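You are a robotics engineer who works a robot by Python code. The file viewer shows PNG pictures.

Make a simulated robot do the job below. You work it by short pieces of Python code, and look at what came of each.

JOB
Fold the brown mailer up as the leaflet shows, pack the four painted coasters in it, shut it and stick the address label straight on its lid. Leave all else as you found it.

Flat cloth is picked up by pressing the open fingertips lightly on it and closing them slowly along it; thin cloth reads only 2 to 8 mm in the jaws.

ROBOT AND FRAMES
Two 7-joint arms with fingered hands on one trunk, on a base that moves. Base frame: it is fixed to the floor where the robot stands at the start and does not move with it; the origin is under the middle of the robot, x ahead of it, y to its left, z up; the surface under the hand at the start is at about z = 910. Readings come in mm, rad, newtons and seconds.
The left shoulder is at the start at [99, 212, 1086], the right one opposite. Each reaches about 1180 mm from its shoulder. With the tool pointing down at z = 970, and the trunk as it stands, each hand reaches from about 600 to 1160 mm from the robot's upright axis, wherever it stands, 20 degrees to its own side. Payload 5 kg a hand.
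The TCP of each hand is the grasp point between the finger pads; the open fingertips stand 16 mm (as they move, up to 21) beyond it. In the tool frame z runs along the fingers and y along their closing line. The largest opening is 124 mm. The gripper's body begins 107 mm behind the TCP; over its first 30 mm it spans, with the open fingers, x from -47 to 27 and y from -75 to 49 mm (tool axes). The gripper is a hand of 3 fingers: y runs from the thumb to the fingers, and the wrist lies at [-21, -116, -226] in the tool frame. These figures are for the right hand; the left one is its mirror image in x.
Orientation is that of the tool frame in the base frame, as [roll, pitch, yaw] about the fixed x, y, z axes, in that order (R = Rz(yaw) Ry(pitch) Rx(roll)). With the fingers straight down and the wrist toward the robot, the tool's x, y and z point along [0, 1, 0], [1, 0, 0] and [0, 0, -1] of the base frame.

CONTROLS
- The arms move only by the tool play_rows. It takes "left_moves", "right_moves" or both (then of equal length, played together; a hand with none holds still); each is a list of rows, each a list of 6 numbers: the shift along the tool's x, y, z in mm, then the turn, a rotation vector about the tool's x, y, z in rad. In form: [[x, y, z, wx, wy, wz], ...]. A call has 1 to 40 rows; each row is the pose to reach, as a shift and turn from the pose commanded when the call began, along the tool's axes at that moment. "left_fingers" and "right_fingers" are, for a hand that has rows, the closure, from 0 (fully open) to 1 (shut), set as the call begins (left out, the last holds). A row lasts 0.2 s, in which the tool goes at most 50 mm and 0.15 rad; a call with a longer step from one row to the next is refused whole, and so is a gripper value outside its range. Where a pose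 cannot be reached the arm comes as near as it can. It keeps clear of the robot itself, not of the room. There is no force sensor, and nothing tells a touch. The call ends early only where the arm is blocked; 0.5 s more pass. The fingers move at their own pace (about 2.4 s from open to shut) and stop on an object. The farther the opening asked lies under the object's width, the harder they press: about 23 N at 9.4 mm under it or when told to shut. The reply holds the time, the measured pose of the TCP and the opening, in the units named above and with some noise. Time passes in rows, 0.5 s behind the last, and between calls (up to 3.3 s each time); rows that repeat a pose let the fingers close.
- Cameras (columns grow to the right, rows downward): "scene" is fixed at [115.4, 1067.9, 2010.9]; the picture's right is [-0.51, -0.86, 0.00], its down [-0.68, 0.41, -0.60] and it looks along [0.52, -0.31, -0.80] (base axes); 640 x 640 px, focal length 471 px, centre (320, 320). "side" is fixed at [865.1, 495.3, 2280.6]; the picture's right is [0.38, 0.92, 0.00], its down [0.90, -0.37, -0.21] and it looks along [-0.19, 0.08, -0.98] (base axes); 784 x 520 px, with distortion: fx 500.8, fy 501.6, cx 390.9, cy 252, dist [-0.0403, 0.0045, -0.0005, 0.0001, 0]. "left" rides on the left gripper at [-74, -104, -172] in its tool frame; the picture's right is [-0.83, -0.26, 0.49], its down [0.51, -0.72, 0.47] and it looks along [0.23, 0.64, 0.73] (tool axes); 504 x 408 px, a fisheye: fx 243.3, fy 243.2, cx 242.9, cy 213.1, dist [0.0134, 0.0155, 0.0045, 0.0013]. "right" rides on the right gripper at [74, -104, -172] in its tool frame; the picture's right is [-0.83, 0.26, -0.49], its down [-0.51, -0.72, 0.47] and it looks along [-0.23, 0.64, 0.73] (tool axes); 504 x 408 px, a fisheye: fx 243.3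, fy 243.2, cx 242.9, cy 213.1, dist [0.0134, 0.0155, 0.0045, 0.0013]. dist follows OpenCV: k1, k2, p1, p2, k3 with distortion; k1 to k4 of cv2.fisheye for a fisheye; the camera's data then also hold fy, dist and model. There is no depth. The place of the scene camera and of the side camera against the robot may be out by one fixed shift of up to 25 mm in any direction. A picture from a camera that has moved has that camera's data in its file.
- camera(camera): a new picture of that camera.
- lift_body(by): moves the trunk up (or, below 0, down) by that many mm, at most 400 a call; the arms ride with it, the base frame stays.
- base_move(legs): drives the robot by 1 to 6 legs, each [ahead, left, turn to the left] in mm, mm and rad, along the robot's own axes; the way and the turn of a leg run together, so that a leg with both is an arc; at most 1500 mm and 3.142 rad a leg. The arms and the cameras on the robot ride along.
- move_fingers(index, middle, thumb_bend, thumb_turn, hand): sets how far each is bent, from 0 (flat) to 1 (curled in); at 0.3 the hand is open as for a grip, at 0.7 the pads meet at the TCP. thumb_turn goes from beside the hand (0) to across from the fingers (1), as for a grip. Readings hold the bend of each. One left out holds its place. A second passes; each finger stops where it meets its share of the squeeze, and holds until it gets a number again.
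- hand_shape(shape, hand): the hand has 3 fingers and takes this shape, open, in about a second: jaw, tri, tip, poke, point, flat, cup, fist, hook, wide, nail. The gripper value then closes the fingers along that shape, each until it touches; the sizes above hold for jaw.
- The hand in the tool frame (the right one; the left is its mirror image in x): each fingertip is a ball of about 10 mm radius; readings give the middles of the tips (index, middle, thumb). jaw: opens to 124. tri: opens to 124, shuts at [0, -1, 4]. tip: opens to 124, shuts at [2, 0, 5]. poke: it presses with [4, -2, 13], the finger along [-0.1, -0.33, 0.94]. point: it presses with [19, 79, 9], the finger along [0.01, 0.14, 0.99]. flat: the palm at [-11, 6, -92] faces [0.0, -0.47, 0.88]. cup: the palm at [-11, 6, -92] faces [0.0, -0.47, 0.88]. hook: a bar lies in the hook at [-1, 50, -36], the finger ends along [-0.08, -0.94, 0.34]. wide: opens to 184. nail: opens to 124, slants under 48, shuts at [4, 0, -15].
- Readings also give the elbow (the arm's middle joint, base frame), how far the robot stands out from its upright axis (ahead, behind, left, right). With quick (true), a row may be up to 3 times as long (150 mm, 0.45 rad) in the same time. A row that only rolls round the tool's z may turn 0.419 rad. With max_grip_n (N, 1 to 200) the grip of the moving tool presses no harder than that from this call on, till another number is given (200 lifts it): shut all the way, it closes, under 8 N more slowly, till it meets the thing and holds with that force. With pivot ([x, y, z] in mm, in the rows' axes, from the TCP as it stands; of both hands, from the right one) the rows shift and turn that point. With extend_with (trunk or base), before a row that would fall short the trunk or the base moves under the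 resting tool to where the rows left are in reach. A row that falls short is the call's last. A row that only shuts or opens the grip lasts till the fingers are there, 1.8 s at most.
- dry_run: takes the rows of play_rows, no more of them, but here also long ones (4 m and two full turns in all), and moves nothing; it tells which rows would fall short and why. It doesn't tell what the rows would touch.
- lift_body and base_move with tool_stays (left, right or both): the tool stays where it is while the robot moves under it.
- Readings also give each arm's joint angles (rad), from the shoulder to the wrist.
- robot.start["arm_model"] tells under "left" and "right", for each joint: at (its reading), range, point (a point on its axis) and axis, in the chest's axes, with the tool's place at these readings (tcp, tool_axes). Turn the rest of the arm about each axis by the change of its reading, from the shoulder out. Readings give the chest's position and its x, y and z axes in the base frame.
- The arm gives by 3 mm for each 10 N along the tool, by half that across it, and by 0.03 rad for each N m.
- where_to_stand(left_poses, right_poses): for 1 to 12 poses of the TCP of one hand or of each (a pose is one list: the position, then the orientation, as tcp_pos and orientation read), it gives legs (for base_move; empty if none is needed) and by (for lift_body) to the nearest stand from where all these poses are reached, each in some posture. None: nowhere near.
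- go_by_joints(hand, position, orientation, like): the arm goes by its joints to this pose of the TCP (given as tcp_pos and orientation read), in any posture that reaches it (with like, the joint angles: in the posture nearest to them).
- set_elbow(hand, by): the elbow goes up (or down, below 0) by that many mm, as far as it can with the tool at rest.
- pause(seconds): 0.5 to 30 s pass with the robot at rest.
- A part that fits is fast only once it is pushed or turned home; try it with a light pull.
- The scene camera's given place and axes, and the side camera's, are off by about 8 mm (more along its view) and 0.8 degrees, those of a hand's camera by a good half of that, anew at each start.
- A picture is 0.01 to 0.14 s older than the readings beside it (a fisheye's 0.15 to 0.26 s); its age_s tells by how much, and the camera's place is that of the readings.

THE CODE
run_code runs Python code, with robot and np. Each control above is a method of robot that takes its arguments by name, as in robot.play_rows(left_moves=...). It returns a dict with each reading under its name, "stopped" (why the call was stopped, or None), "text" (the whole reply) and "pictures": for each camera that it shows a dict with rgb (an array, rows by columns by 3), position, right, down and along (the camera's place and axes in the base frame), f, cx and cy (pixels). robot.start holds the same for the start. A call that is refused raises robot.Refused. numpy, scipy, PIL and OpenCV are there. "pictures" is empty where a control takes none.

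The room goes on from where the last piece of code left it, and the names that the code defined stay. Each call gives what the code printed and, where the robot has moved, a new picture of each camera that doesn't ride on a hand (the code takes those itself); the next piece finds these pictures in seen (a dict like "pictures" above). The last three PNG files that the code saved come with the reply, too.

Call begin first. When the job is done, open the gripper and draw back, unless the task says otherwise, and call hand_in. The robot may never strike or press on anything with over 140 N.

Request:
begin()

```text
The code runs in /workdir/runs/start0.
time_s: 0.0
left_tcp_pos: [573.1, 565.4, 1195.8]
left_orientation: [-3.141, 0.001, 1.57]
left_gripper_width: 123.6
left_shape: jaw
left_bend: [0.3, 0.3, 0.3, 0.97]
left_fingertips: [[-8.7, 71.1, 3.5], [16.2, 70.8, 4.8], [-0.4, -72.3, 2.9]]
left_joint angles: [0.857, 1.674, 0.452, 1.833, 1.669, -1.576, 0.305]
left_elbow: [115.7, 686.8, 1156.7]
right_tcp_pos: [838.0, -92.3, 1202.2]
right_orientation: [-3.141, 0.0, 1.57]
right_gripper_width: 123.7
right_shape: jaw
right_bend: [0.3, 0.3, 0.3, 0.97]
right_fingertips: [[9.0, 71.0, 3.6], [-15.6, 71.7, 5.4], [0.1, -71.3, 2.6]]
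right_joint angles: [2.161, 0.353, -0.689, 1.517, 0.819, -2.011, 0.693]
right_elbow: [558.9, -355.2, 1093.1]
trunk travel left (down, up): [-275.0, 288.0]
robot x, y, heading: [-2.8, -2.2, -0.001]
stands out: [934.0, 297.0, 763.0, 449.0]
chest position: [81.1, -0.2, 1097.7]
chest axes: [[0.8074, 0.0, -0.59], [0.0, 1.0, 0.0], [0.59, 0.0, 0.8074]]
at 0 s; pictures: scene, side
```

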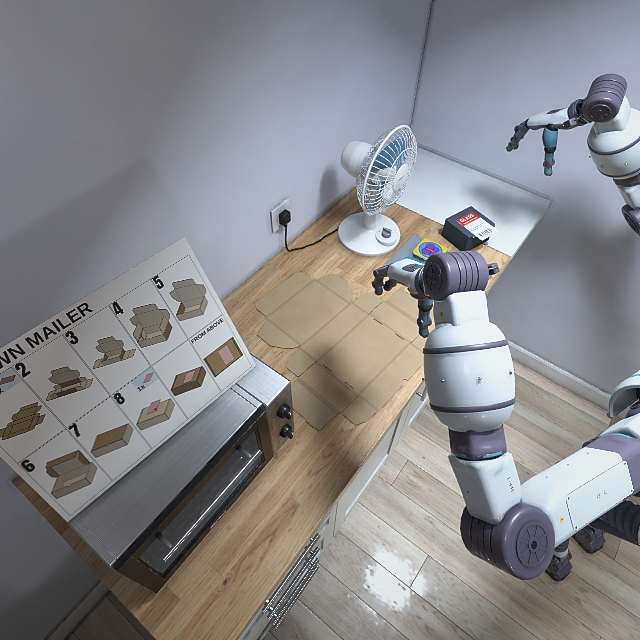

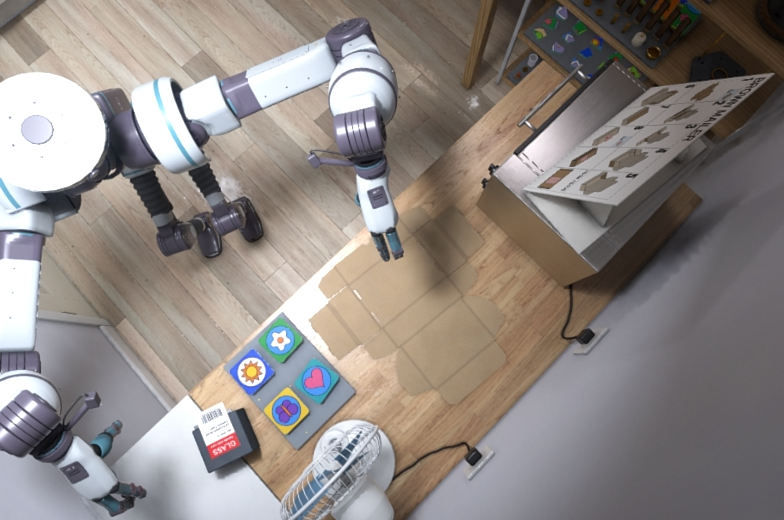

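```python
from PIL import Image
import cv2, os
print(robot.start.keys())
print(robot.start['text'])
print(robot.start['arm_model'])
for k,v in robot.start['pictures'].items():
    print(k,{a:b for a,b in v.items() if a!='rgb'})
sc=robot.start['pictures']['scene']['rgb']
Image.fromarray(sc[220:540,0:280]).resize((1120,1280),Image.LANCZOS).save('a.png')
r=robot.camera(camera='left'); L=r['pictures']['left']; print({a:b for a,b in L.items() if a!='rgb'})
Image.fromarray(L['rgb']).resize((1008,816),Image.LANCZOS).save('b.png')
r=robot.camera(camera='right'); R=r['pictures']['right']
Image.fromarray(R['rgb']).resize((1008,816),Image.LANCZOS).save('c.png')
print(r['text'])
```

```text
dict_keys(['stopped', 'text', 'time_s', 'left_tcp_pos', 'left_orientation', 'left_gripper_width', 'left_shape', 'left_bend', 'left_fingertips', 'left_joint angles', 'left_elbow', 'right_tcp_pos', 'right_orientation', 'right_gripper_width', 'right_shape', 'right_bend', 'right_fingertips', 'right_joint angles', 'right_elbow', 'trunk travel left (down, up)', 'robot x, y, heading', 'stands out', 'chest position', 'chest axes', 'pictures', 'arm_model'])
time_s: 0.0
left_tcp_pos: [573.1, 565.4, 1195.8]
left_orientation: [-3.141, 0.001, 1.57]
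left_gripper_width: 123.6
left_shape: jaw
left_bend: [0.3, 0.3, 0.3, 0.97]
left_fingertips: [[-8.7, 71.1, 3.5], [16.2, 70.8, 4.8], [-0.4, -72.3, 2.9]]
left_joint angles: [0.857, 1.674, 0.452, 1.833, 1.669, -1.576, 0.305]
left_elbow: [115.7, 686.8, 1156.7]
right_tcp_pos: [838.0, -92.3, 1202.2]
right_orientation: [-3.141, 0.0, 1.57]
right_gripper_width: 123.7
right_shape: jaw
right_bend: [0.3, 0.3, 0.3, 0.97]
right_fingertips: [[9.0, 71.0, 3.6], [-15.6, 71.7, 5.4], [0.1, -71.3, 2.6]]
right_joint angles: [2.161, 0.353, -0.689, 1.517, 0.819, -2.011, 0.693]
right_elbow: [558.9, -355.2, 1093.1]
trunk travel left (down, up): [-275.0, 288.0]
robot x, y, heading: [-2.8, -2.2, -0.001]
stands out: [934.0, 297.0, 763.0, 449.0]
chest position: [81.1, -0.2, 1097.7]
chest axes: [[0.8074, 0.0, -0.59], [0.0, 1.0, 0.0], [0.59, 0.0, 0.8074]]
{'left': {'at': [0.85696, 1.67377, 0.45221, 1.83207, 1.66941, -1.57568, 0.30508], 'range': [[-1.15192, 2.96706], [-0.40143, 2.56563], [-2.56563, 2.56563], [0.03491, 2.51327], [-2.86234, 2.86234], [-2.00713, 2.00713], [-3.00197, 3.00197]], 'point': [[20.0, 127.9, 0.0], [20.0, 211.7, 0.0], [8.8, 354.5, 9.7], [-7.8, 686.0, 66.8], [30.3, 677.6, 207.3], [111.9, 587.4, 481.9], [164.5, 587.4, 465.9]], 'axis': [[0.0, -1.0, 0.0], [0.6548, 0.0, 0.7558], [0.0777, -0.9947, -0.0673], [0.9624, 0.0925, -0.2556], [-0.2717, 0.3004, -0.9143], [-0.0869, -0.9538, -0.2875], [-0.9571, -0.0001, 0.2897]], 'slides': [False, False, False, False, False, False, False], 'tcp': [338.4, 566.1, 368.1], 'tool_axes': [[-0.0001, 1.0, 0.0], [0.8074, 0.0001, 0.59], [0.59, 0.0001, -0.8074]]}, 'right': {'at': [2.16124, 0.35238, -0.68975, 1.51739, 0.81873, -2.0101, 0.6929], 'range': [[-1.15192, 2.96706], [-0.40143, 2.56563], [-2.56563, 2.56563], [0.03491, 2.51327], [-2.86234, 2.86234], [-2.00713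, 2.00713], [-3.00197, 3.00197]], 'point': [[20.0, -128.0, 0.0], [20.0, -211.7, 0.0], [131.9, -261.3, 75.0], [384.1, -355.4, 277.4], [383.6, -287.2, 406.2], [322.0, -113.7, 643.4], [374.7, -113.7, 627.5]], 'axis': [[0.0, -1.0, 0.0], [0.5567, 0.0, -0.8307], [0.7797, -0.3451, 0.5225], [-0.5754, -0.724, 0.3805], [-0.205, 0.578, 0.7899], [0.1851, -0.7695, 0.6112], [0.957, 0.0, -0.2899]], 'slides': [False, False, False, False, False, False, False], 'tcp': [548.5, -92.3, 529.6], 'tool_axes': [[0.0001, 1.0, 0.0001], [0.8075, -0.0001, 0.5898], [0.5898, 0.0, -0.8075]]}}
scene {'position': array([ 115.4, 1067.9, 2010.9]), 'right': array([-0.5128, -0.8585,  0.    ]), 'down': array([-0.6844,  0.4088, -0.6037]), 'along': array([ 0.5183, -0.3096, -0.7972]), 'f': 471.1, 'cx': 320.0, 'cy': 320.0, 'age_s': 0.082}
right {'position': array([ 734.3,  -20.5, 1373.3]), 'right': array([ 0.2622, -0.8302,  0.492 ]), 'down': array([-0.7212, -0.5073, -0.4716]), 'along': array([ 0.641 , -0.2312, -0.7318]), 'f': 243.3, 'cx': 242.9, 'cy': 213.1, 'fy': 243.2, 'dist': array([0.0134, 0.0155, 0.0045, 0.0013]), 'model': 'fisheye', 'age_s': 0.252}
left {'position': array([ 470.,  491., 1368.]), 'right': array([-0.262 , -0.8302, -0.492 ]), 'down': array([-0.7209,  0.5074, -0.4721]), 'along': array([ 0.6416,  0.2309, -0.7314]), 'f': 243.3, 'cx': 242.9, 'cy': 213.1, 'fy': 243.2, 'dist': array([0.0134, 0.0155, 0.0045, 0.0013]), 'model': 'fisheye', 'age_s': 0.208}
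side {'position': array([ 865.1,  495.3, 2280.6]), 'right': array([0.3824, 0.924 , 0.    ]), 'down': array([ 0.904 , -0.3742, -0.2069]), 'along': array([-0.1911,  0.0791, -0.9784]), 'f': 500.8, 'cx': 390.9, 'cy': 252.0, 'fy': 501.6, 'dist': array([-0.0403,  0.0045, -0.0005,  0.0001,  0.    ]), 'model': 'radial', 'age_s': 0.096}
{'position': array([ 470.,  491., 1368.]), 'right': array([-0.262 , -0.8302, -0.492 ]), 'down': array([-0.7209,  0.5074, -0.4721]), 'along': array([ 0.6416,  0.2309, -0.7314]), 'f': 243.3, 'cx': 242.9, 'cy': 213.1, 'fy': 243.2, 'dist': array([0.0134, 0.0155, 0.0045, 0.0013]), 'model': 'fisheye', 'age_s': 0.208}
taken
at 0 s; pictures: a.png, b.png, c.png
```

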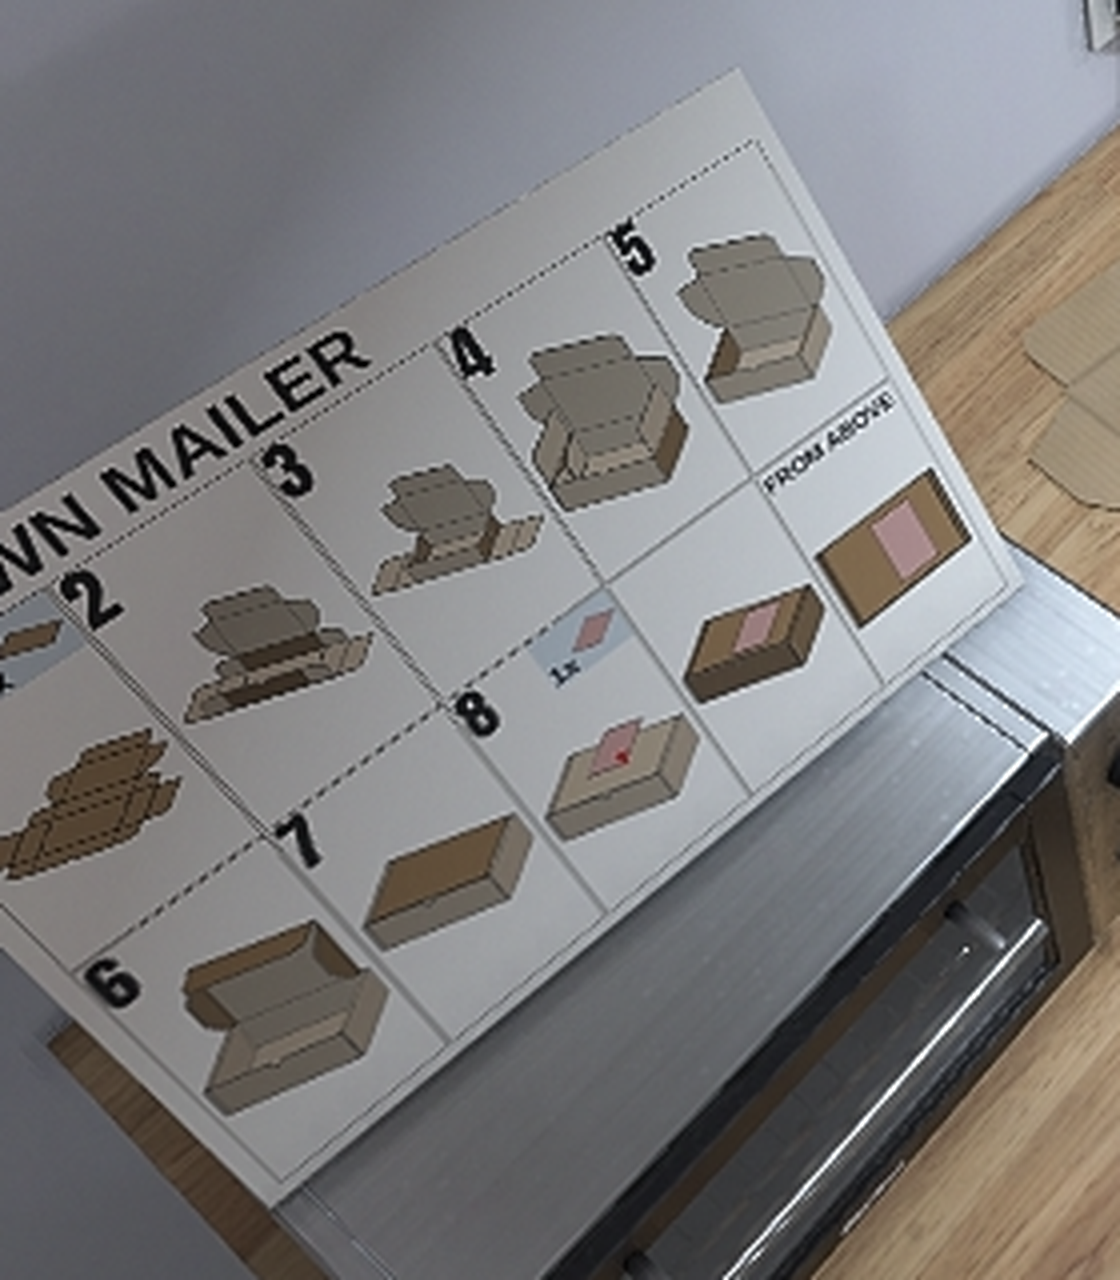

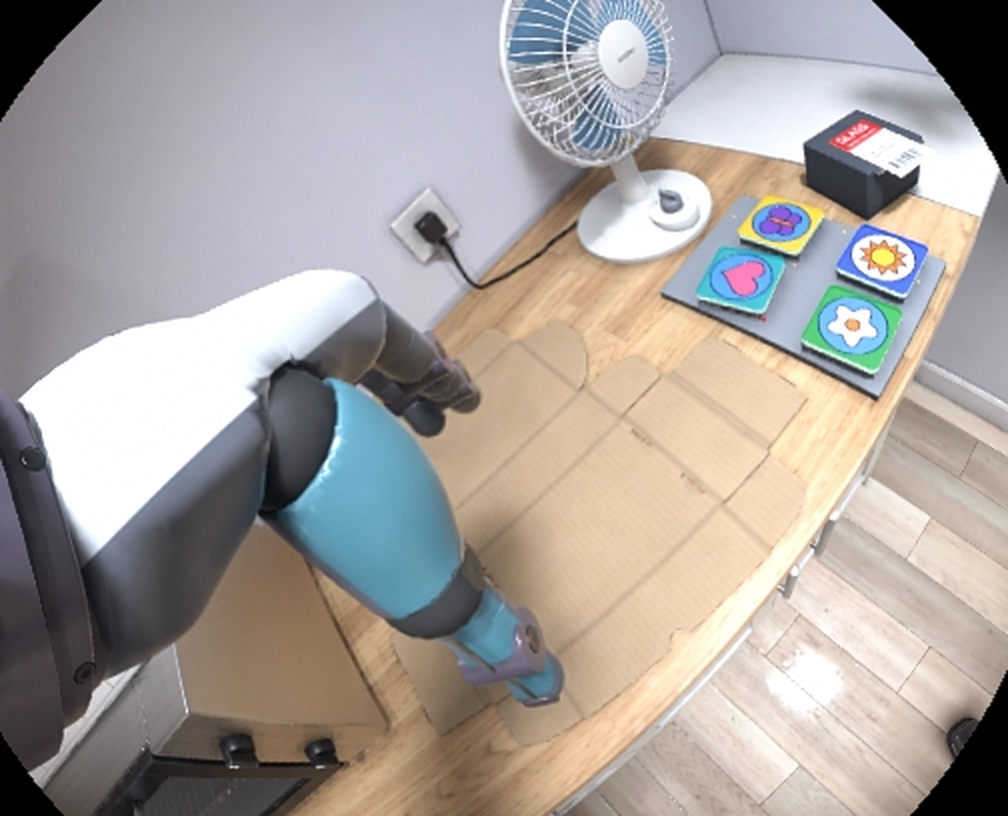

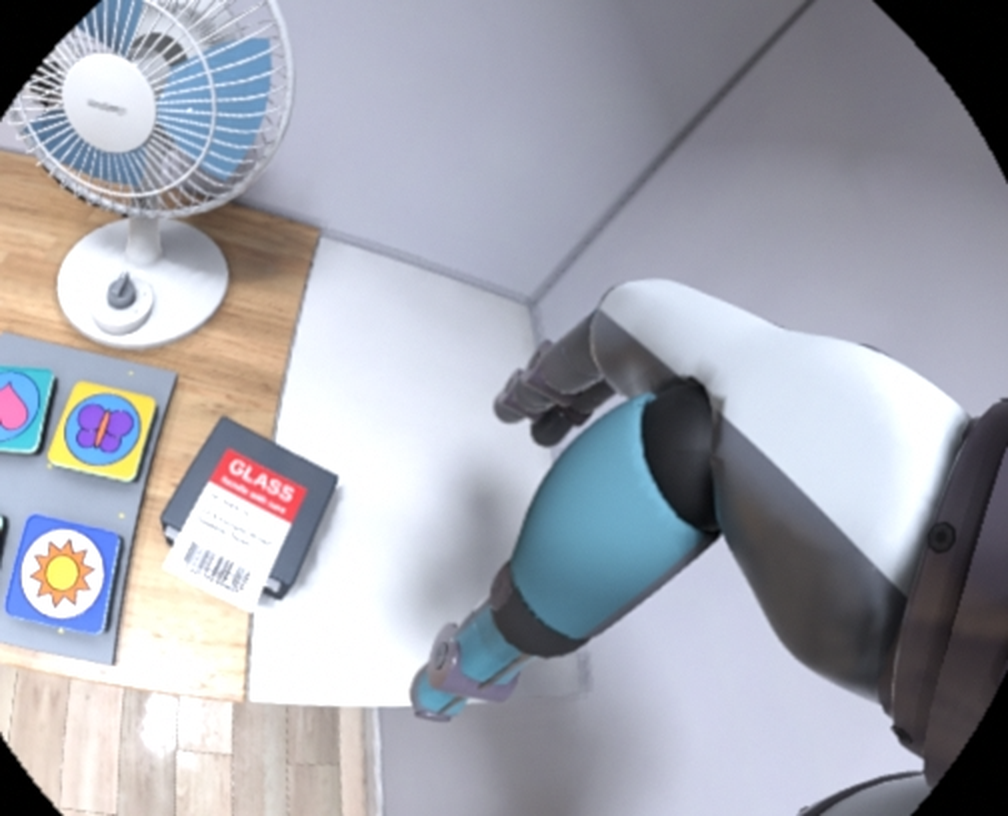

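```python
src='''
import numpy as np, cv2, time
from PIL import Image, ImageDraw
from scipy.spatial.transform import Rotation as Rot
def camR(c): return np.stack([c['right'],c['down'],c['along']]).astype(float)
def proj(c,P):
    P=np.asarray(P,float); sh=P.shape[:-1]; Q=(P.reshape(-1,3)-c['position'])@camR(c).T
    fx=c['f']; fy=c.get('fy',fx); m=c.get('model')
    if m=='fisheye':
        r=np.hypot(Q[:,0],Q[:,1])+1e-9; th=np.arctan2(r,Q[:,2]); k=c['dist']
        td=th*(1+k[0]*th**2+k[1]*th**4+k[2]*th**6+k[3]*th**8)
        x=Q[:,0]/r*td; y=Q[:,1]/r*td
    else:
        x=Q[:,0]/Q[:,2]; y=Q[:,1]/Q[:,2]
        if m=='radial':
            k1,k2,p1,p2,k3=c['dist']; r2=x*x+y*y; g=1+k1*r2+k2*r2**2+k3*r2**3
            x,y=x*g+2*p1*x*y+p2*(r2+2*x*x), y*g+p1*(r2+2*y*y)+2*p2*x*y
        x=np.where(Q[:,2]>0,x,1e3)
    return np.stack([x*fx+c['cx'],y*fy+c['cy']],-1).reshape(sh+(2,))
def ray(c,uv):
    fx=c['f']; fy=c.get('fy',fx); m=c.get('model')
    x=(uv[0]-c['cx'])/fx; y=(uv[1]-c['cy'])/fy
    if m=='fisheye':
        td=np.hypot(x,y)+1e-12; th=td; k=c['dist']
        for i in range(30): th=td/(1+k[0]*th**2+k[1]*th**4+k[2]*th**6+k[3]*th**8)
        d=np.array([x/td*np.sin(th),y/td*np.sin(th),np.cos(th)])
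    elif m=='radial':
        k1,k2,p1,p2,k3=c['dist']; x0,y0=x,y
        for i in range(20):
            r2=x*x+y*y; g=1+k1*r2+k2*r2**2+k3*r2**3
            x,y=(x0-2*p1*x*y-p2*(r2+2*x*x))/g,(y0-p1*(r2+2*y*y)-2*p2*x*y)/g
        d=np.array([x,y,1.])
    else: d=np.array([x,y,1.])
    d=d@camR(c); return d/np.linalg.norm(d)
def onz(c,uv,z):
    d=ray(c,uv); return c['position']+d*(z-c['position'][2])/d[2]
def tri(lst):
    A=np.zeros((3,3)); b=np.zeros(3); ds=[]
    for c,uv in lst:
        d=ray(c,uv); M=np.eye(3)-np.outer(d,d); A+=M; b+=M@c['position']; ds.append((M,c['position']))
    p=np.linalg.solve(A,b); return p,[round(float(np.linalg.norm(M@(p-o))),1) for M,o in ds]
def plane_view(c,O,U,V,ur,vr,s=2,grid=50):
    # picture of plane O+u*U+v*V ; u to the right, v up
    us=np.arange(ur[0],ur[1],1/s); vs=np.arange(vr[1],vr[0],-1/s)
    P=np.asarray(O,float)+us[None,:,None]*np.asarray(U,float)+vs[:,None,None]*np.asarray(V,float)
    uv=proj(c,P).astype(np.float32)
    im=cv2.remap(c['rgb'],uv[...,0],uv[...,1],cv2.INTER_CUBIC)
    im=np.ascontiguousarray(im)
    if grid:
        for u in np.arange(np.ceil(ur[0]/grid)*grid,ur[1],grid):
            x=int(round((u-ur[0])*s)); cv2.putText(im,str(int(u)),(x+2,12),0,0.4,(255,0,0),1)
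            for v in np.arange(np.ceil(vr[0]/grid)*grid,vr[1],grid):
                y=int(round((vr[1]-v)*s)); cv2.drawMarker(im,(x,y),(255,0,0),cv2.MARKER_CROSS,7,1)
        for v in np.arange(np.ceil(vr[0]/grid)*grid,vr[1],grid):
            y=int(round((vr[1]-v)*s)); cv2.putText(im,str(int(v)),(2,y-2),0,0.4,(255,0,0),1)
    return im
def save(im,n,k=1):
    I=Image.fromarray(im)
    if k!=1: I=I.resize((int(I.width*k),int(I.height*k)),Image.LANCZOS)
    I.save(n)
'''
open('h1.py','w').write(src); exec(src)
S0=robot.start['pictures']
save(plane_view(S0['side'],[0,0,910],[0,-1,0],[1,0,0],(-1200,300),(100,1400),s=0.8,grid=100),'a.png')
save(plane_view(L,[0,0,910],[0,-1,0],[1,0,0],(-1200,300),(100,1400),s=0.8,grid=100),'b.png')
save(plane_view(S0['scene'],[0,0,910],[0,-1,0],[1,0,0],(-1200,300),(100,1400),s=0.8,grid=100),'c.png')
```

```text
at 0 s; pictures: a.png, b.png, c.png
```

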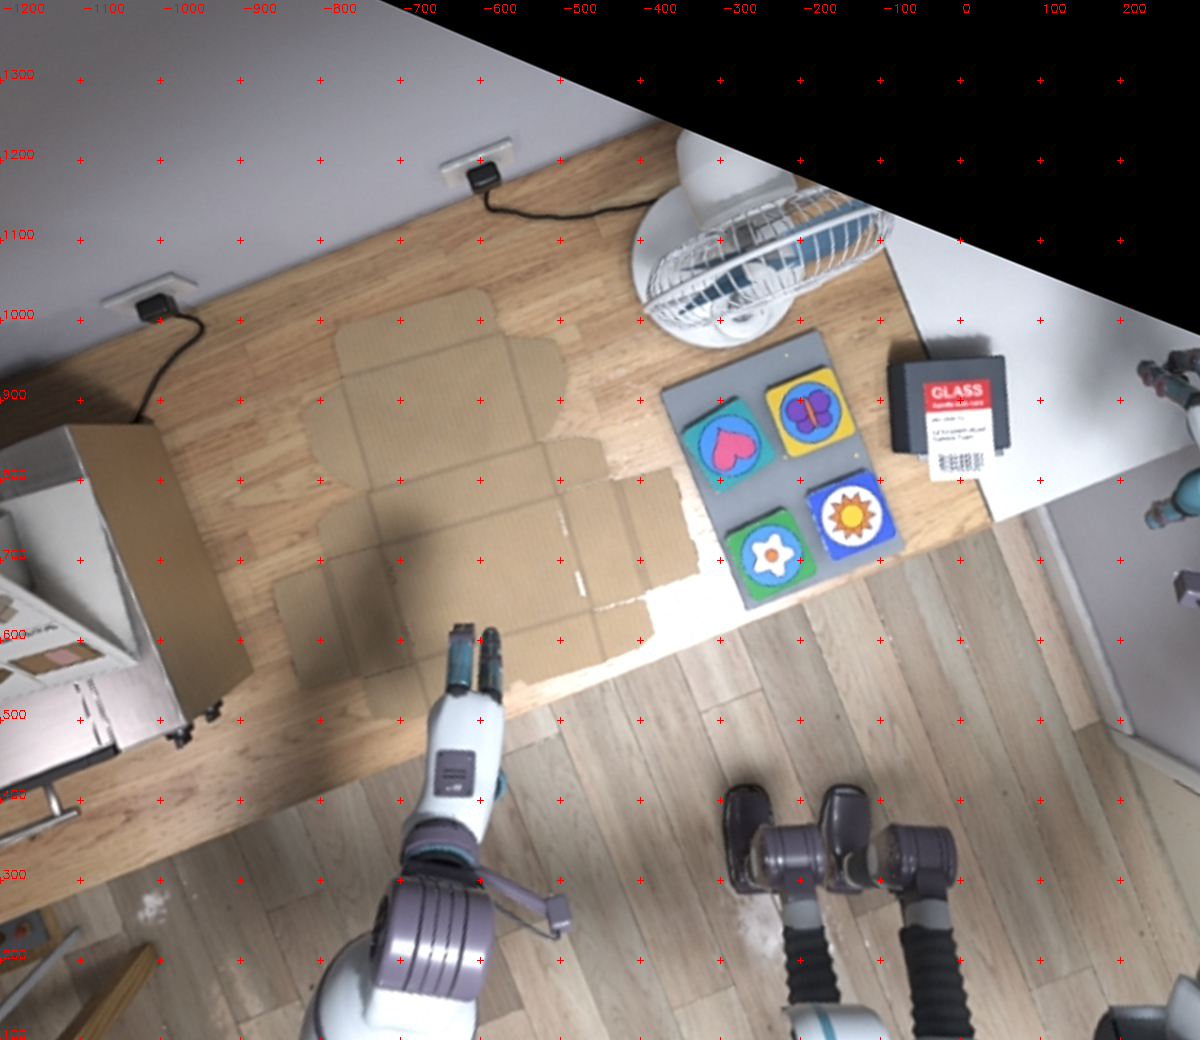

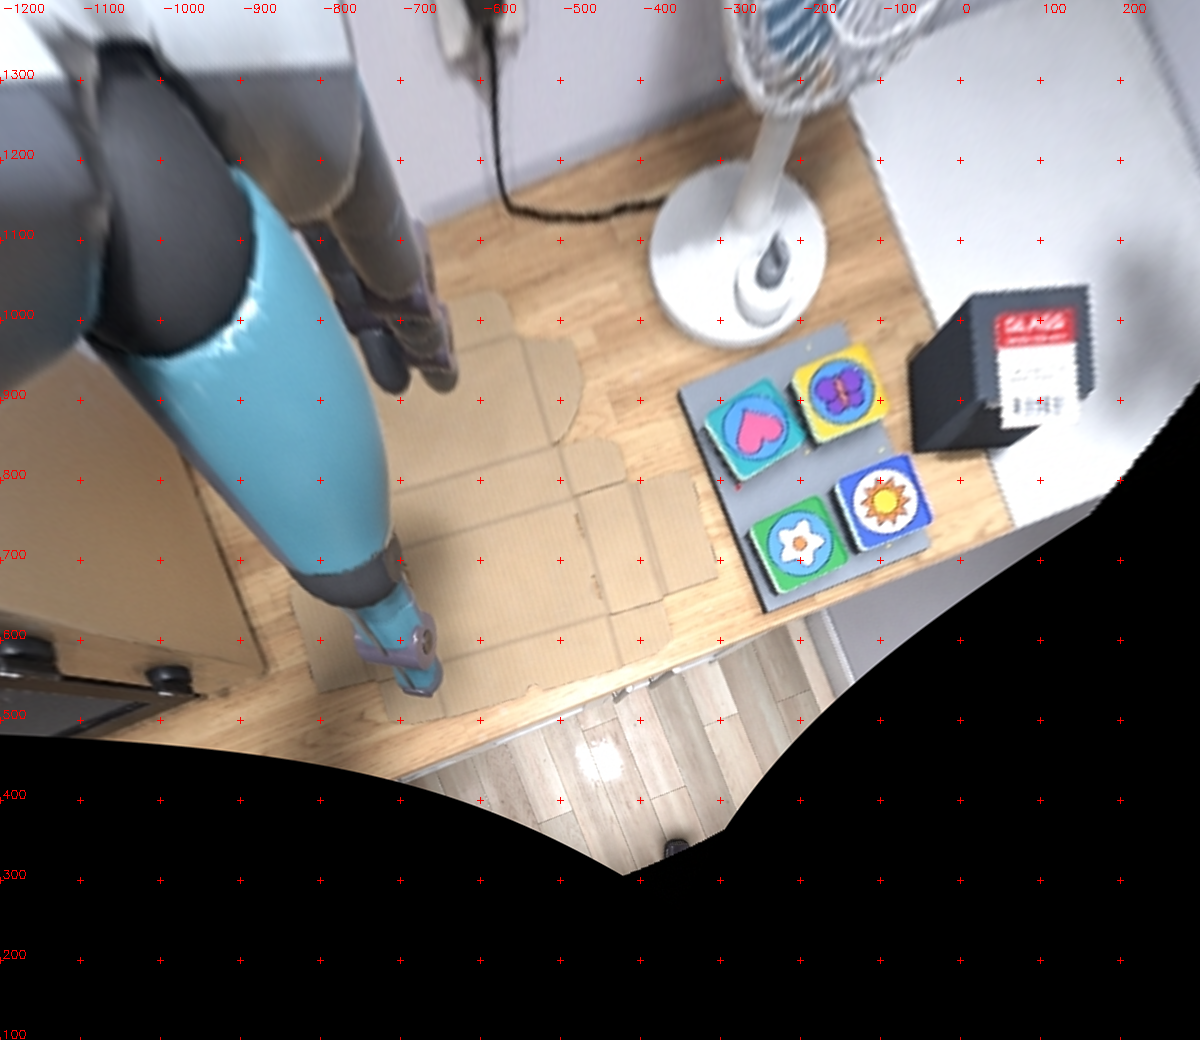

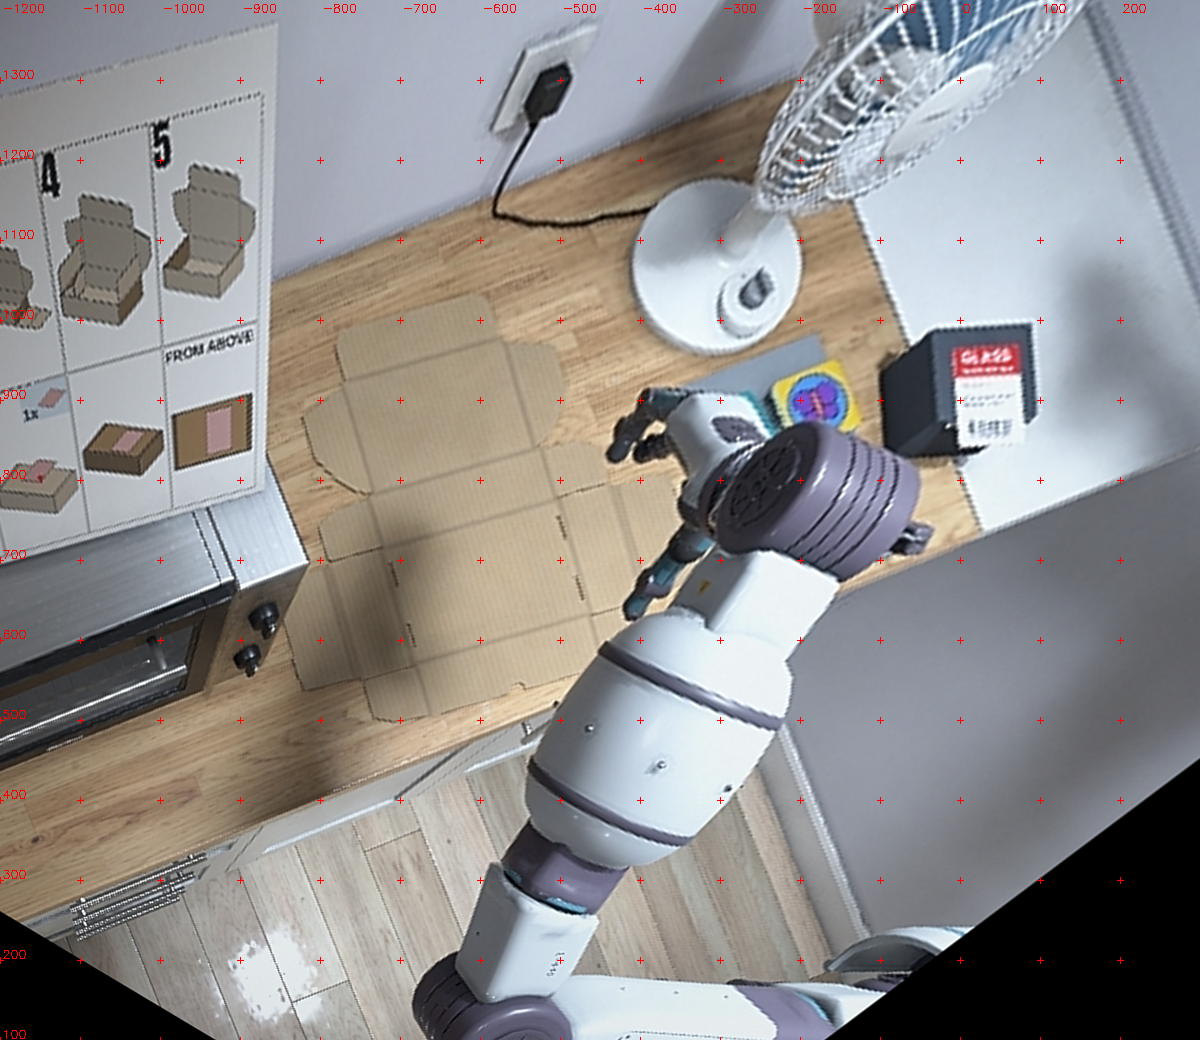

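```python
sd=S0['side']; sn=S0['scene']
print('shelf leg',onz(sd,(468,86),0), 'feet',onz(sd,(255,238),0),onz(sd,(212,255),0))
print('leaflet top right',tri([(sd,(609,208)),(sn,(185,238))]))
print('leaflet bot right',tri([(sd,(523,189)),(sn,(256,366))]))
print('leaflet bot left',tri([(sd,(660,89)),(sn,(68,521))]))
print('oven top front right',tri([(sd,(498,170)),(sn,(291,381))]))
print('oven bot front right',onz(sd,(478,203),910))
print('oven back top right',onz(sd,(596,272),1130))
print('label', tri([(sd,(220,403)),(R,(164/2,565/2)),(L,(905/2,181/2))]), tri([(sd,(195,416)),(R,(254/2,612/2)),(L,(937/2,152/2))]))
save(sd['rgb'][150:460,280:560],'a.png',4)
save(sd['rgb'][290:500,170:380],'b.png',5)
```

```text
shelf leg [-219.39993421 1364.02464823    0.        ] feet [113.67928296 115.56629243   0.        ] [113.33334508 -98.30796852   0.        ]
leaflet top right (array([ 773.87082766,  954.47656817, 1429.59651908]), [0.4, 0.4])
leaflet bot right (array([ 626.55624303,  921.78639984, 1175.73645741]), [4.1, 4.1])
leaflet bot left (array([ 520.48559708, 1336.60642144, 1177.02877943]), [13.9, 13.9])
oven top front right (array([ 559.81305757,  881.79379867, 1179.56623094]), [9.7, 9.7])
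oven bot front right [560.53340962 891.01448178 910.        ]
oven back top right [ 868.52083482 1014.22713124 1130.        ]
label (array([794.09912321,  52.80753496, 988.97618229]), [12.2, 4.7, 10.3]) (array([799.69229132, -19.63241459, 991.74343398]), [15.1, 6.4, 10.2])
at 0 s; pictures: a.png, b.png
```

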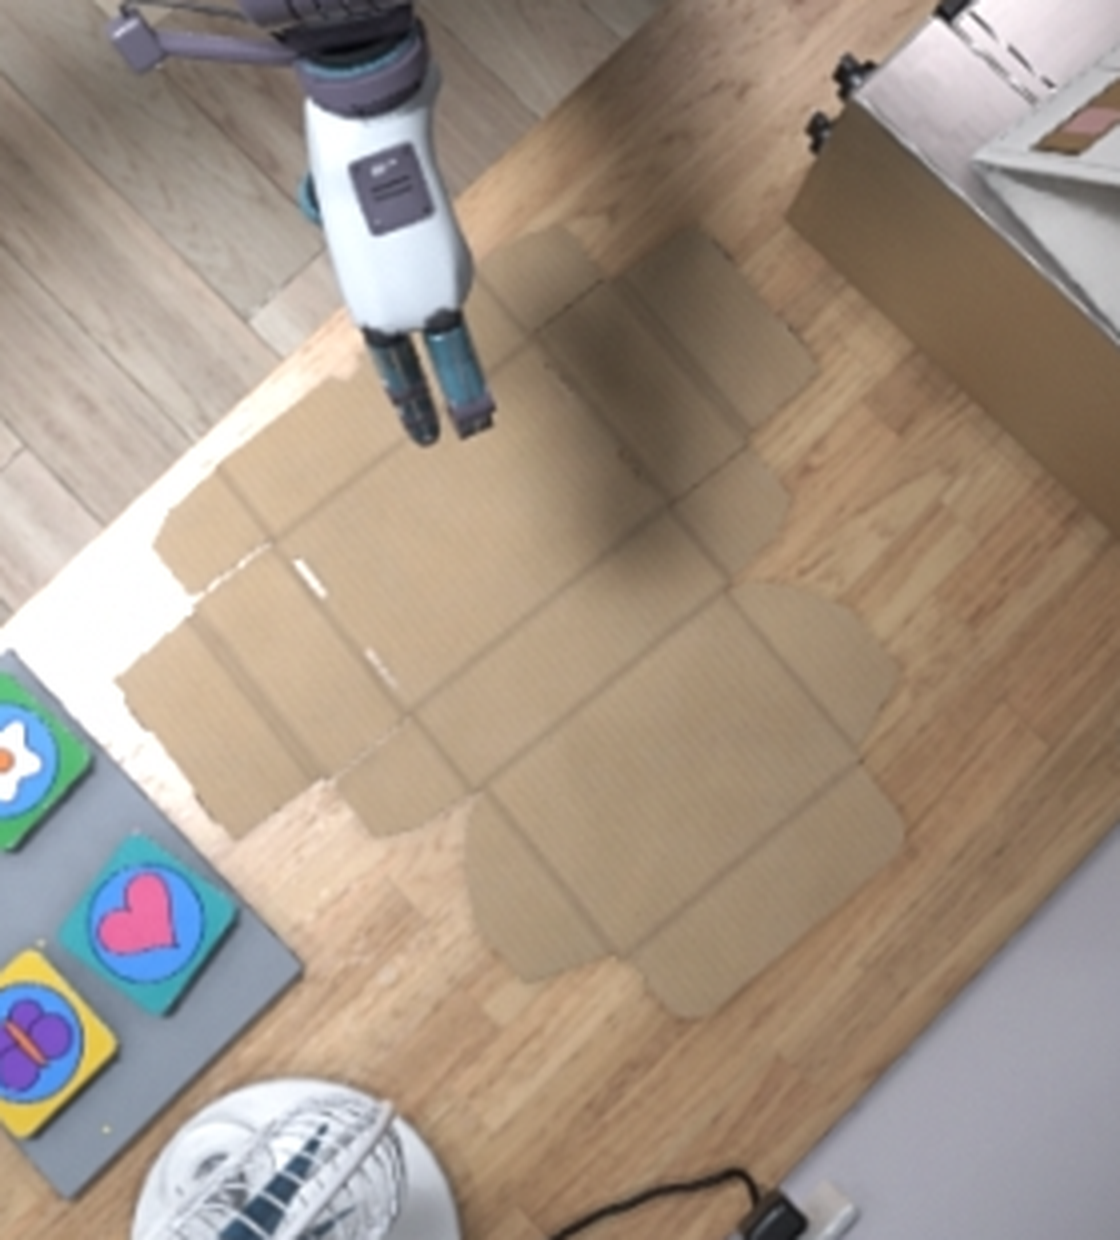

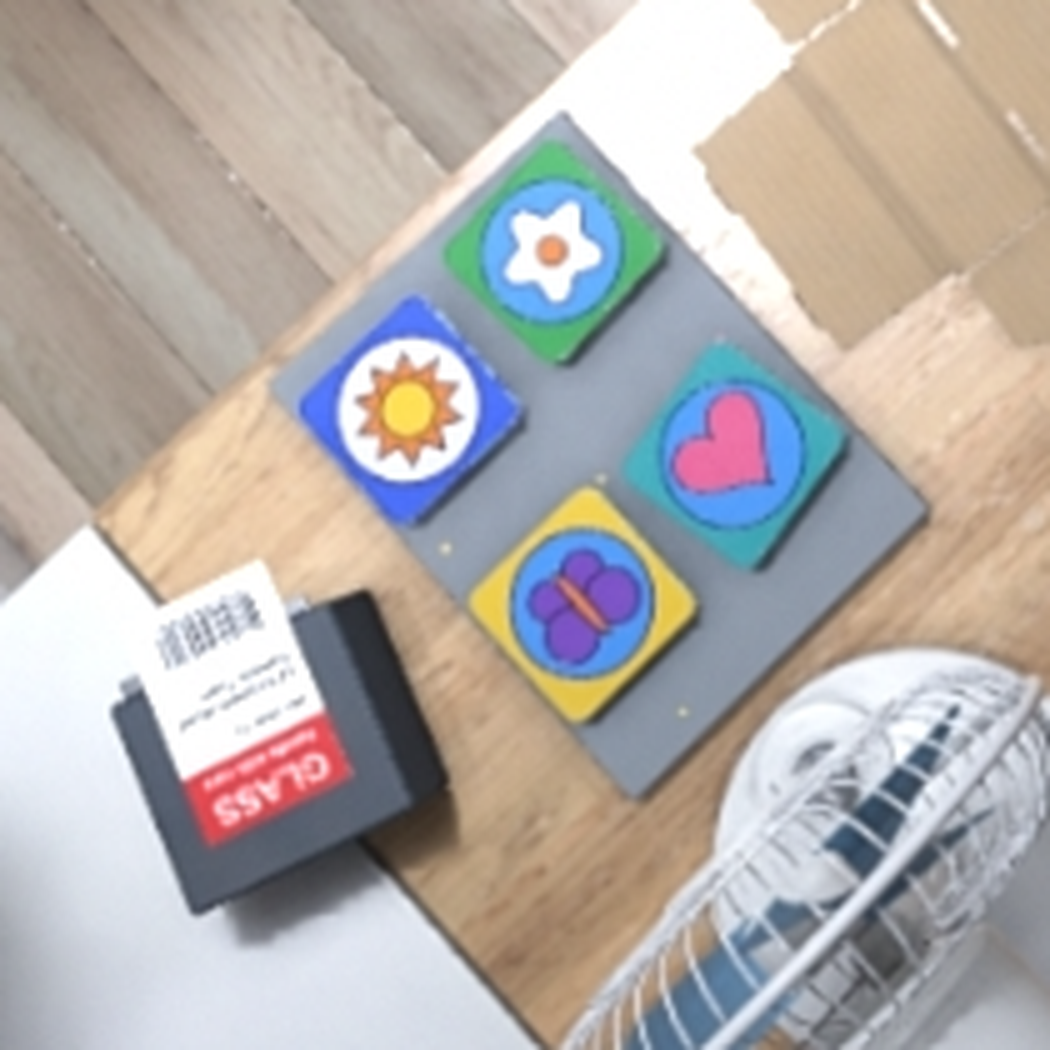

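```python
r=robot.lift_body(by=200); print(r['text'])
r=robot.base_move(legs=[[-90,0,0],[0,375,0],[0,0,0.28]]); print(r['text'])
r=robot.camera(camera='left'); L=r['pictures']['left']; save(L['rgb'],'a.png',1.5)
r=robot.camera(camera='right'); R=r['pictures']['right']; save(R['rgb'],'b.png',1.5)
```

```text
time_s: 3.1
left_tcp_pos: [574.3, 567.5, 1392.9]
left_orientation: [3.141, 0.003, 1.571]
left_gripper_width: 123.6
left_shape: jaw
left_bend: [0.3, 0.3, 0.3, 0.97]
left_fingertips: [[-8.7, 71.1, 3.5], [16.2, 70.8, 4.8], [-0.4, -72.3, 2.9]]
left_joint angles: [0.59, 1.836, 0.316, 1.759, 1.782, -1.374, 0.271]
left_elbow: [69.6, 669.3, 1424.8]
right_tcp_pos: [840.8, -92.2, 1401.2]
right_orientation: [-3.137, -0.004, 1.573]
right_gripper_width: 123.7
right_shape: jaw
right_bend: [0.3, 0.3, 0.3, 0.97]
right_fingertips: [[9.0, 71.0, 3.6], [-15.6, 71.7, 5.4], [0.1, -71.3, 2.6]]
right_joint angles: [1.904, 0.251, -0.576, 1.389, 0.653, -2.005, 0.553]
right_elbow: [530.4, -314.9, 1279.9]
trunk travel left (down, up): [-475.0, 88.0]
robot x, y, heading: [-2.7, -2.2, -0.001]
stands out: [936.0, 260.0, 753.0, 402.0]
chest position: [42.9, 0.5, 1291.3]
chest axes: [[0.9197, -0.0002, -0.3927], [0.0001, 1.0, -0.0002], [0.3927, 0.0001, 0.9197]]
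time_s: 9.2
left_tcp_pos: [310.5, 1088.1, 1394.5]
left_orientation: [3.139, 0.001, 1.84]
left_gripper_width: 123.7
left_shape: jaw
left_bend: [0.3, 0.3, 0.3, 0.97]
left_fingertips: [[-8.7, 71.1, 3.5], [16.2, 70.8, 4.8], [-0.4, -72.3, 2.9]]
left_joint angles: [0.588, 1.841, 0.318, 1.759, 1.784, -1.374, 0.271]
left_elbow: [-202.3, 1050.9, 1425.4]
right_tcp_pos: [742.0, 524.0, 1402.7]
right_orientation: [3.141, -0.003, 1.845]
right_gripper_width: 123.8
right_shape: jaw
right_bend: [0.3, 0.3, 0.3, 0.97]
right_fingertips: [[9.0, 71.0, 3.6], [-15.6, 71.7, 5.4], [0.1, -71.3, 2.6]]
right_joint angles: [1.904, 0.251, -0.578, 1.389, 0.653, -2.005, 0.553]
right_elbow: [501.9, 229.6, 1282.1]
trunk travel left (down, up): [-474.0, 89.0]
robot x, y, heading: [-87.6, 389.1, 0.269]
stands out: [933.0, 260.0, 753.0, 402.0]
chest position: [-51.4, 401.2, 1290.0]
chest axes: [[0.8867, 0.2463, -0.3913], [-0.2678, 0.9635, -0.0004], [0.3769, 0.1051, 0.9203]]
at 9 s; pictures: scene, side, a.png, b.png
```

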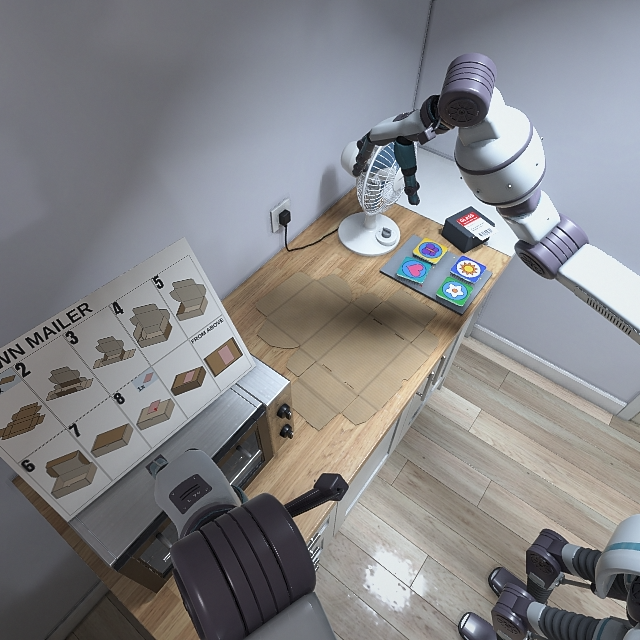

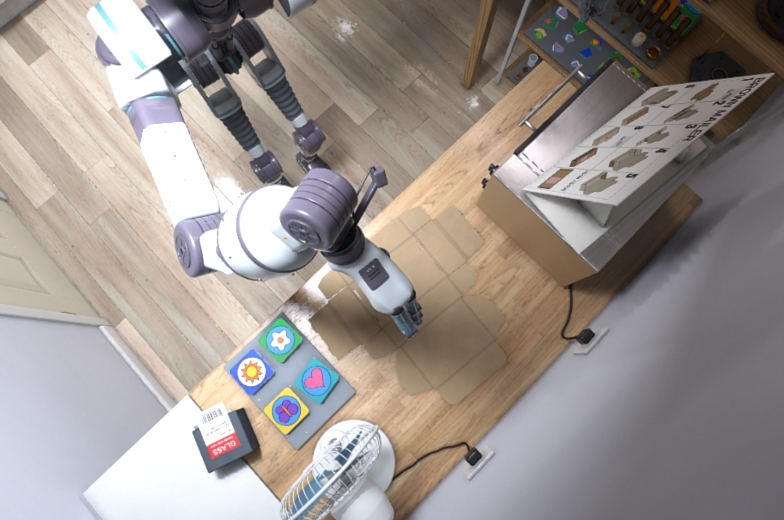

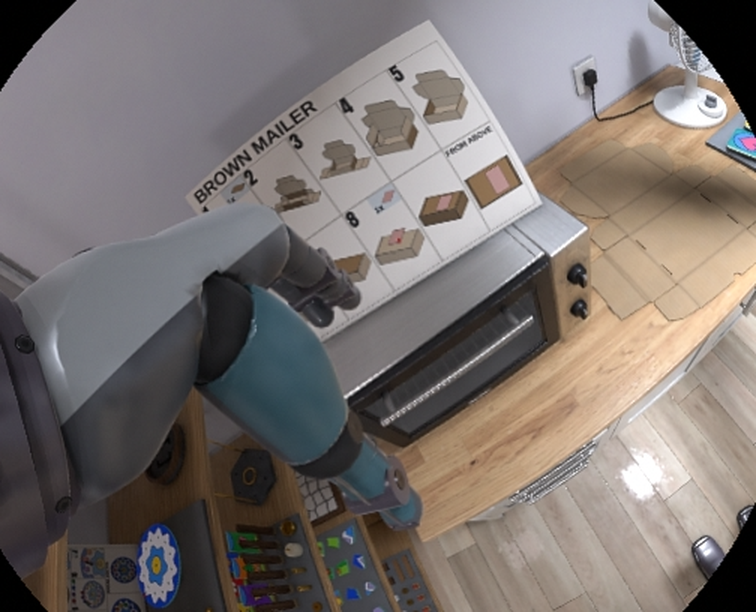

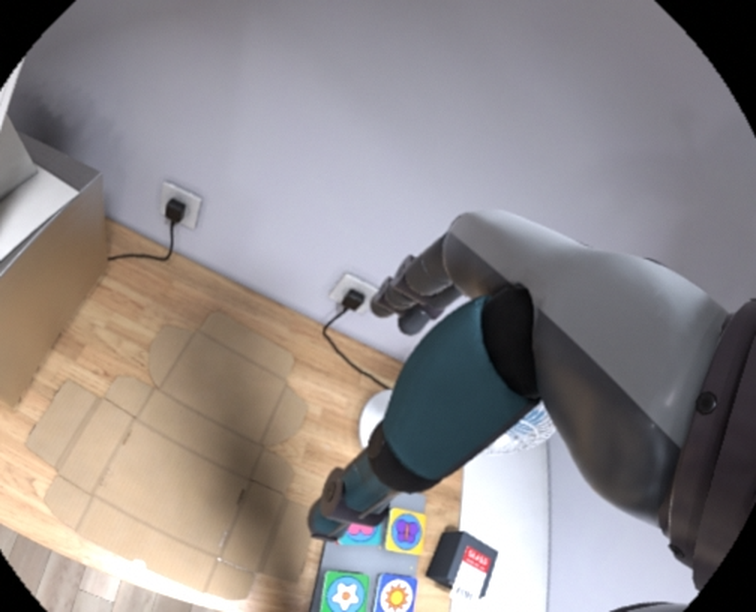

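```python
src2='''
from scipy.spatial.transform import Slerp
A=lambda *a: np.array(a,float)
def nz(v): v=np.asarray(v,float); return v/np.linalg.norm(v)
def Rm(o): return Rot.from_euler('xyz',o).as_matrix()
def rpy(R): return Rot.from_matrix(R).as_euler('xyz')
def Rax(ax,deg): return Rot.from_rotvec(nz(ax)*np.radians(deg)).as_matrix()
def Rzy(z,y):
    z=nz(z); y=np.asarray(y,float); y=nz(y-z*(y@z)); return np.stack([np.cross(y,z),y,z],1)
ST={}; CMD={}
def upd(r):
    ST.update({k:v for k,v in r.items() if k!='pictures'}); return r
def meas(h): return np.array(ST[h+'_tcp_pos'],float),Rm(ST[h+'_orientation'])
def sync(hs=('left','right'),n=4):
    acc={h:[] for h in hs}
    for i in range(n):
        upd(robot.pause(seconds=0.5))
        for h in hs: acc[h].append(meas(h))
    for h in hs:
        CMD[h]=(np.mean([a[0] for a in acc[h]],0),Rot.from_matrix([a[1] for a in acc[h]]).mean().as_matrix())
def seg(a,b,step=30,astep=0.12,n=None):
    d=np.linalg.norm(b[0]-a[0]); rv=Rot.from_matrix(a[1].T@b[1]).as_rotvec()
    if n is None: n=max(1,int(np.ceil(max(d/step,np.linalg.norm(rv)/astep)-1e-6)))
    return [(a[0]+(b[0]-a[0])*t,a[1]@Rot.from_rotvec(rv*t).as_matrix()) for t in np.arange(1,n+1)/n]
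def path(h,wps,step=30,astep=0.12):
    cur=CMD[h]; out=[]
    for w in wps:
        w=(np.asarray(w[0],float),cur[1] if w[1] is None else w[1]); out+=seg(cur,w,step,astep); cur=w
    return out
def rows(h,poses):
    p0,R0=CMD[h]
    return [[float(x) for x in np.r_[R0.T@(p-p0),Rot.from_matrix(R0.T@R).as_rotvec()]] for p,R in poses]
def err(h):
    p,R=meas(h); return p-CMD[h][0], np.degrees(Rot.from_matrix(R@CMD[h][1].T).as_rotvec())
def play(left=None,right=None,lf=None,rf=None,quiet=False,**kw):
    P={'left':left,'right':right}; F={'left':lf,'right':rf}
    for h in P:
        if P[h] is None and F[h] is not None: P[h]=[CMD[h]]
    hs=[h for h in P if P[h] is not None]; n=max(len(P[h]) for h in hs)
    for h in hs: P[h]=list(P[h])+[P[h][-1]]*(n-len(P[h]))
    for i in range(0,n,40):
        a=dict(kw)
        for h in hs:
            a[h+'_moves']=rows(h,P[h][i:i+40])
            if F[h] is not None and i==0: a[h+'_fingers']=float(F[h])
        r=upd(robot.play_rows(**a))
        if r['stopped']:
            print('STOPPED:',r['stopped']); print(r['text'][:600])
            for h in hs: CMD[h]=meas(h)
            raise RuntimeError('stopped')
        for h in hs: CMD[h]=P[h][min(i+39,n-1)]
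    if not quiet:
        for h in hs:
            e=err(h); print(h,'t',ST['time_s'],'err',e[0].round(1),e[1].round(1),'w',ST[h+'_gripper_width'],'q',np.round(ST[h+'_joint angles'],2),'elb',np.round(ST[h+'_elbow']))
    return r
def mv(h,wps,step=30,astep=0.12,f=None,**kw):
    if h=='left': return play(left=path(h,wps,step,astep),lf=f,**kw)
    return play(right=path(h,wps,step,astep),rf=f,**kw)
def dry(h,wps):
    r=robot.dry_run(**{h+'_moves':rows(h,[(np.asarray(p,float),R) for p,R in wps])}); return r['text']
def cam(n):
    r=robot.camera(camera=n); return r['pictures'][n]
'''
open('h2.py','w').write(src2); exec(src2)
for i in range(5):
    r=upd(robot.pause(seconds=0.5)); print(r['left_tcp_pos'],r['left_orientation'],r['right_tcp_pos'],r['right_orientation'])
sync()
p,R_=CMD['left']
fw=A(np.cos(.269),np.sin(.269),0)
print(dry('left',[(p+fw*170+A(0,40,-60),R_)]))
```

```text
[309.9, 1086.5, 1396.1] [3.139, 0.0, 1.84] [741.9, 523.3, 1402.6] [-3.14, -0.005, 1.845]
[310.2, 1086.5, 1396.0] [3.139, 0.0, 1.84] [742.1, 523.2, 1402.4] [-3.14, -0.005, 1.845]
[310.1, 1086.5, 1396.0] [3.139, 0.0, 1.84] [742.1, 523.2, 1402.5] [-3.14, -0.005, 1.845]
[310.0, 1086.5, 1396.0] [3.139, 0.0, 1.84] [742.0, 523.2, 1402.5] [-3.14, -0.005, 1.845]
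[310.0, 1086.5, 1396.0] [3.139, 0.0, 1.84] [742.0, 523.2, 1402.5] [-3.14, -0.005, 1.845]
every row is in reach
left fingertips at the last pose, as now bent (base frame): [[545.0, 1183.0, 1331.0], [538.0, 1207.0, 1330.0], [405.0, 1153.0, 1333.0]]
at 14 s; pictures: scene, side
```

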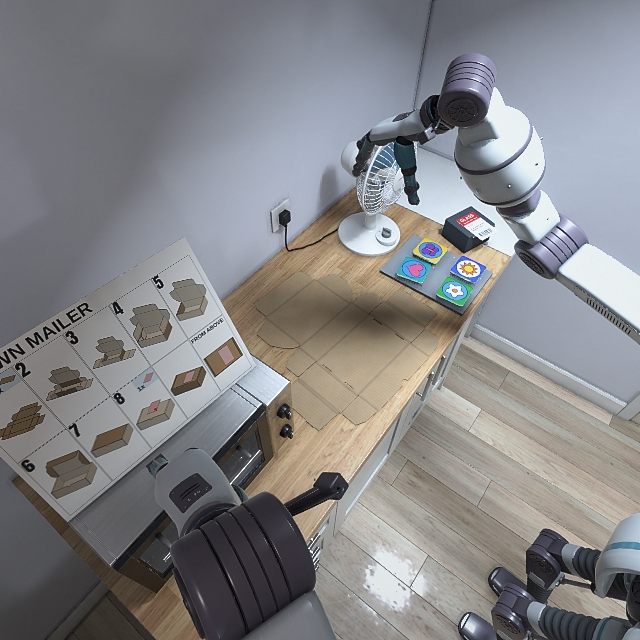

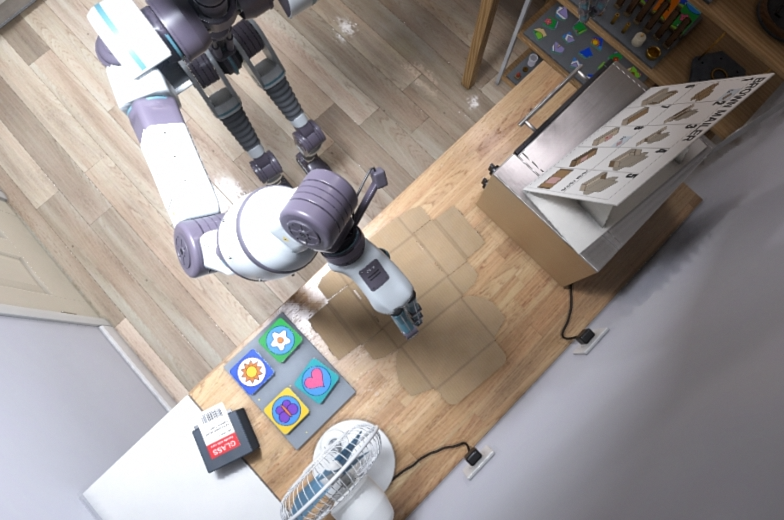

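```python
p,R_=CMD['left']
R1=Rax([0,0,1],15)@R_
mv('left',[(p+fw*160+A(0,70,-110),R1)])
robot.pause(seconds=0.5)
L=cam('left')
O=A(626,922,1176); U=nz(A(106,-415,0)); V=A(148,32,254); V=nz(V-U*(V@U))
save(plane_view(L,O,U,V,(-460,20),(-20,310),s=3,grid=0),'a.png')
```

```text
left t 15.9 err [-0.8 -0.1 -2.3] [ 0.1  0.1 -0.1] w 123.7 q [-0.01  2.08  0.39  1.44  1.8  -0.96  0.41] elb [ -74. 1042. 1496.]
at 16 s; pictures: scene, side, a.png
```

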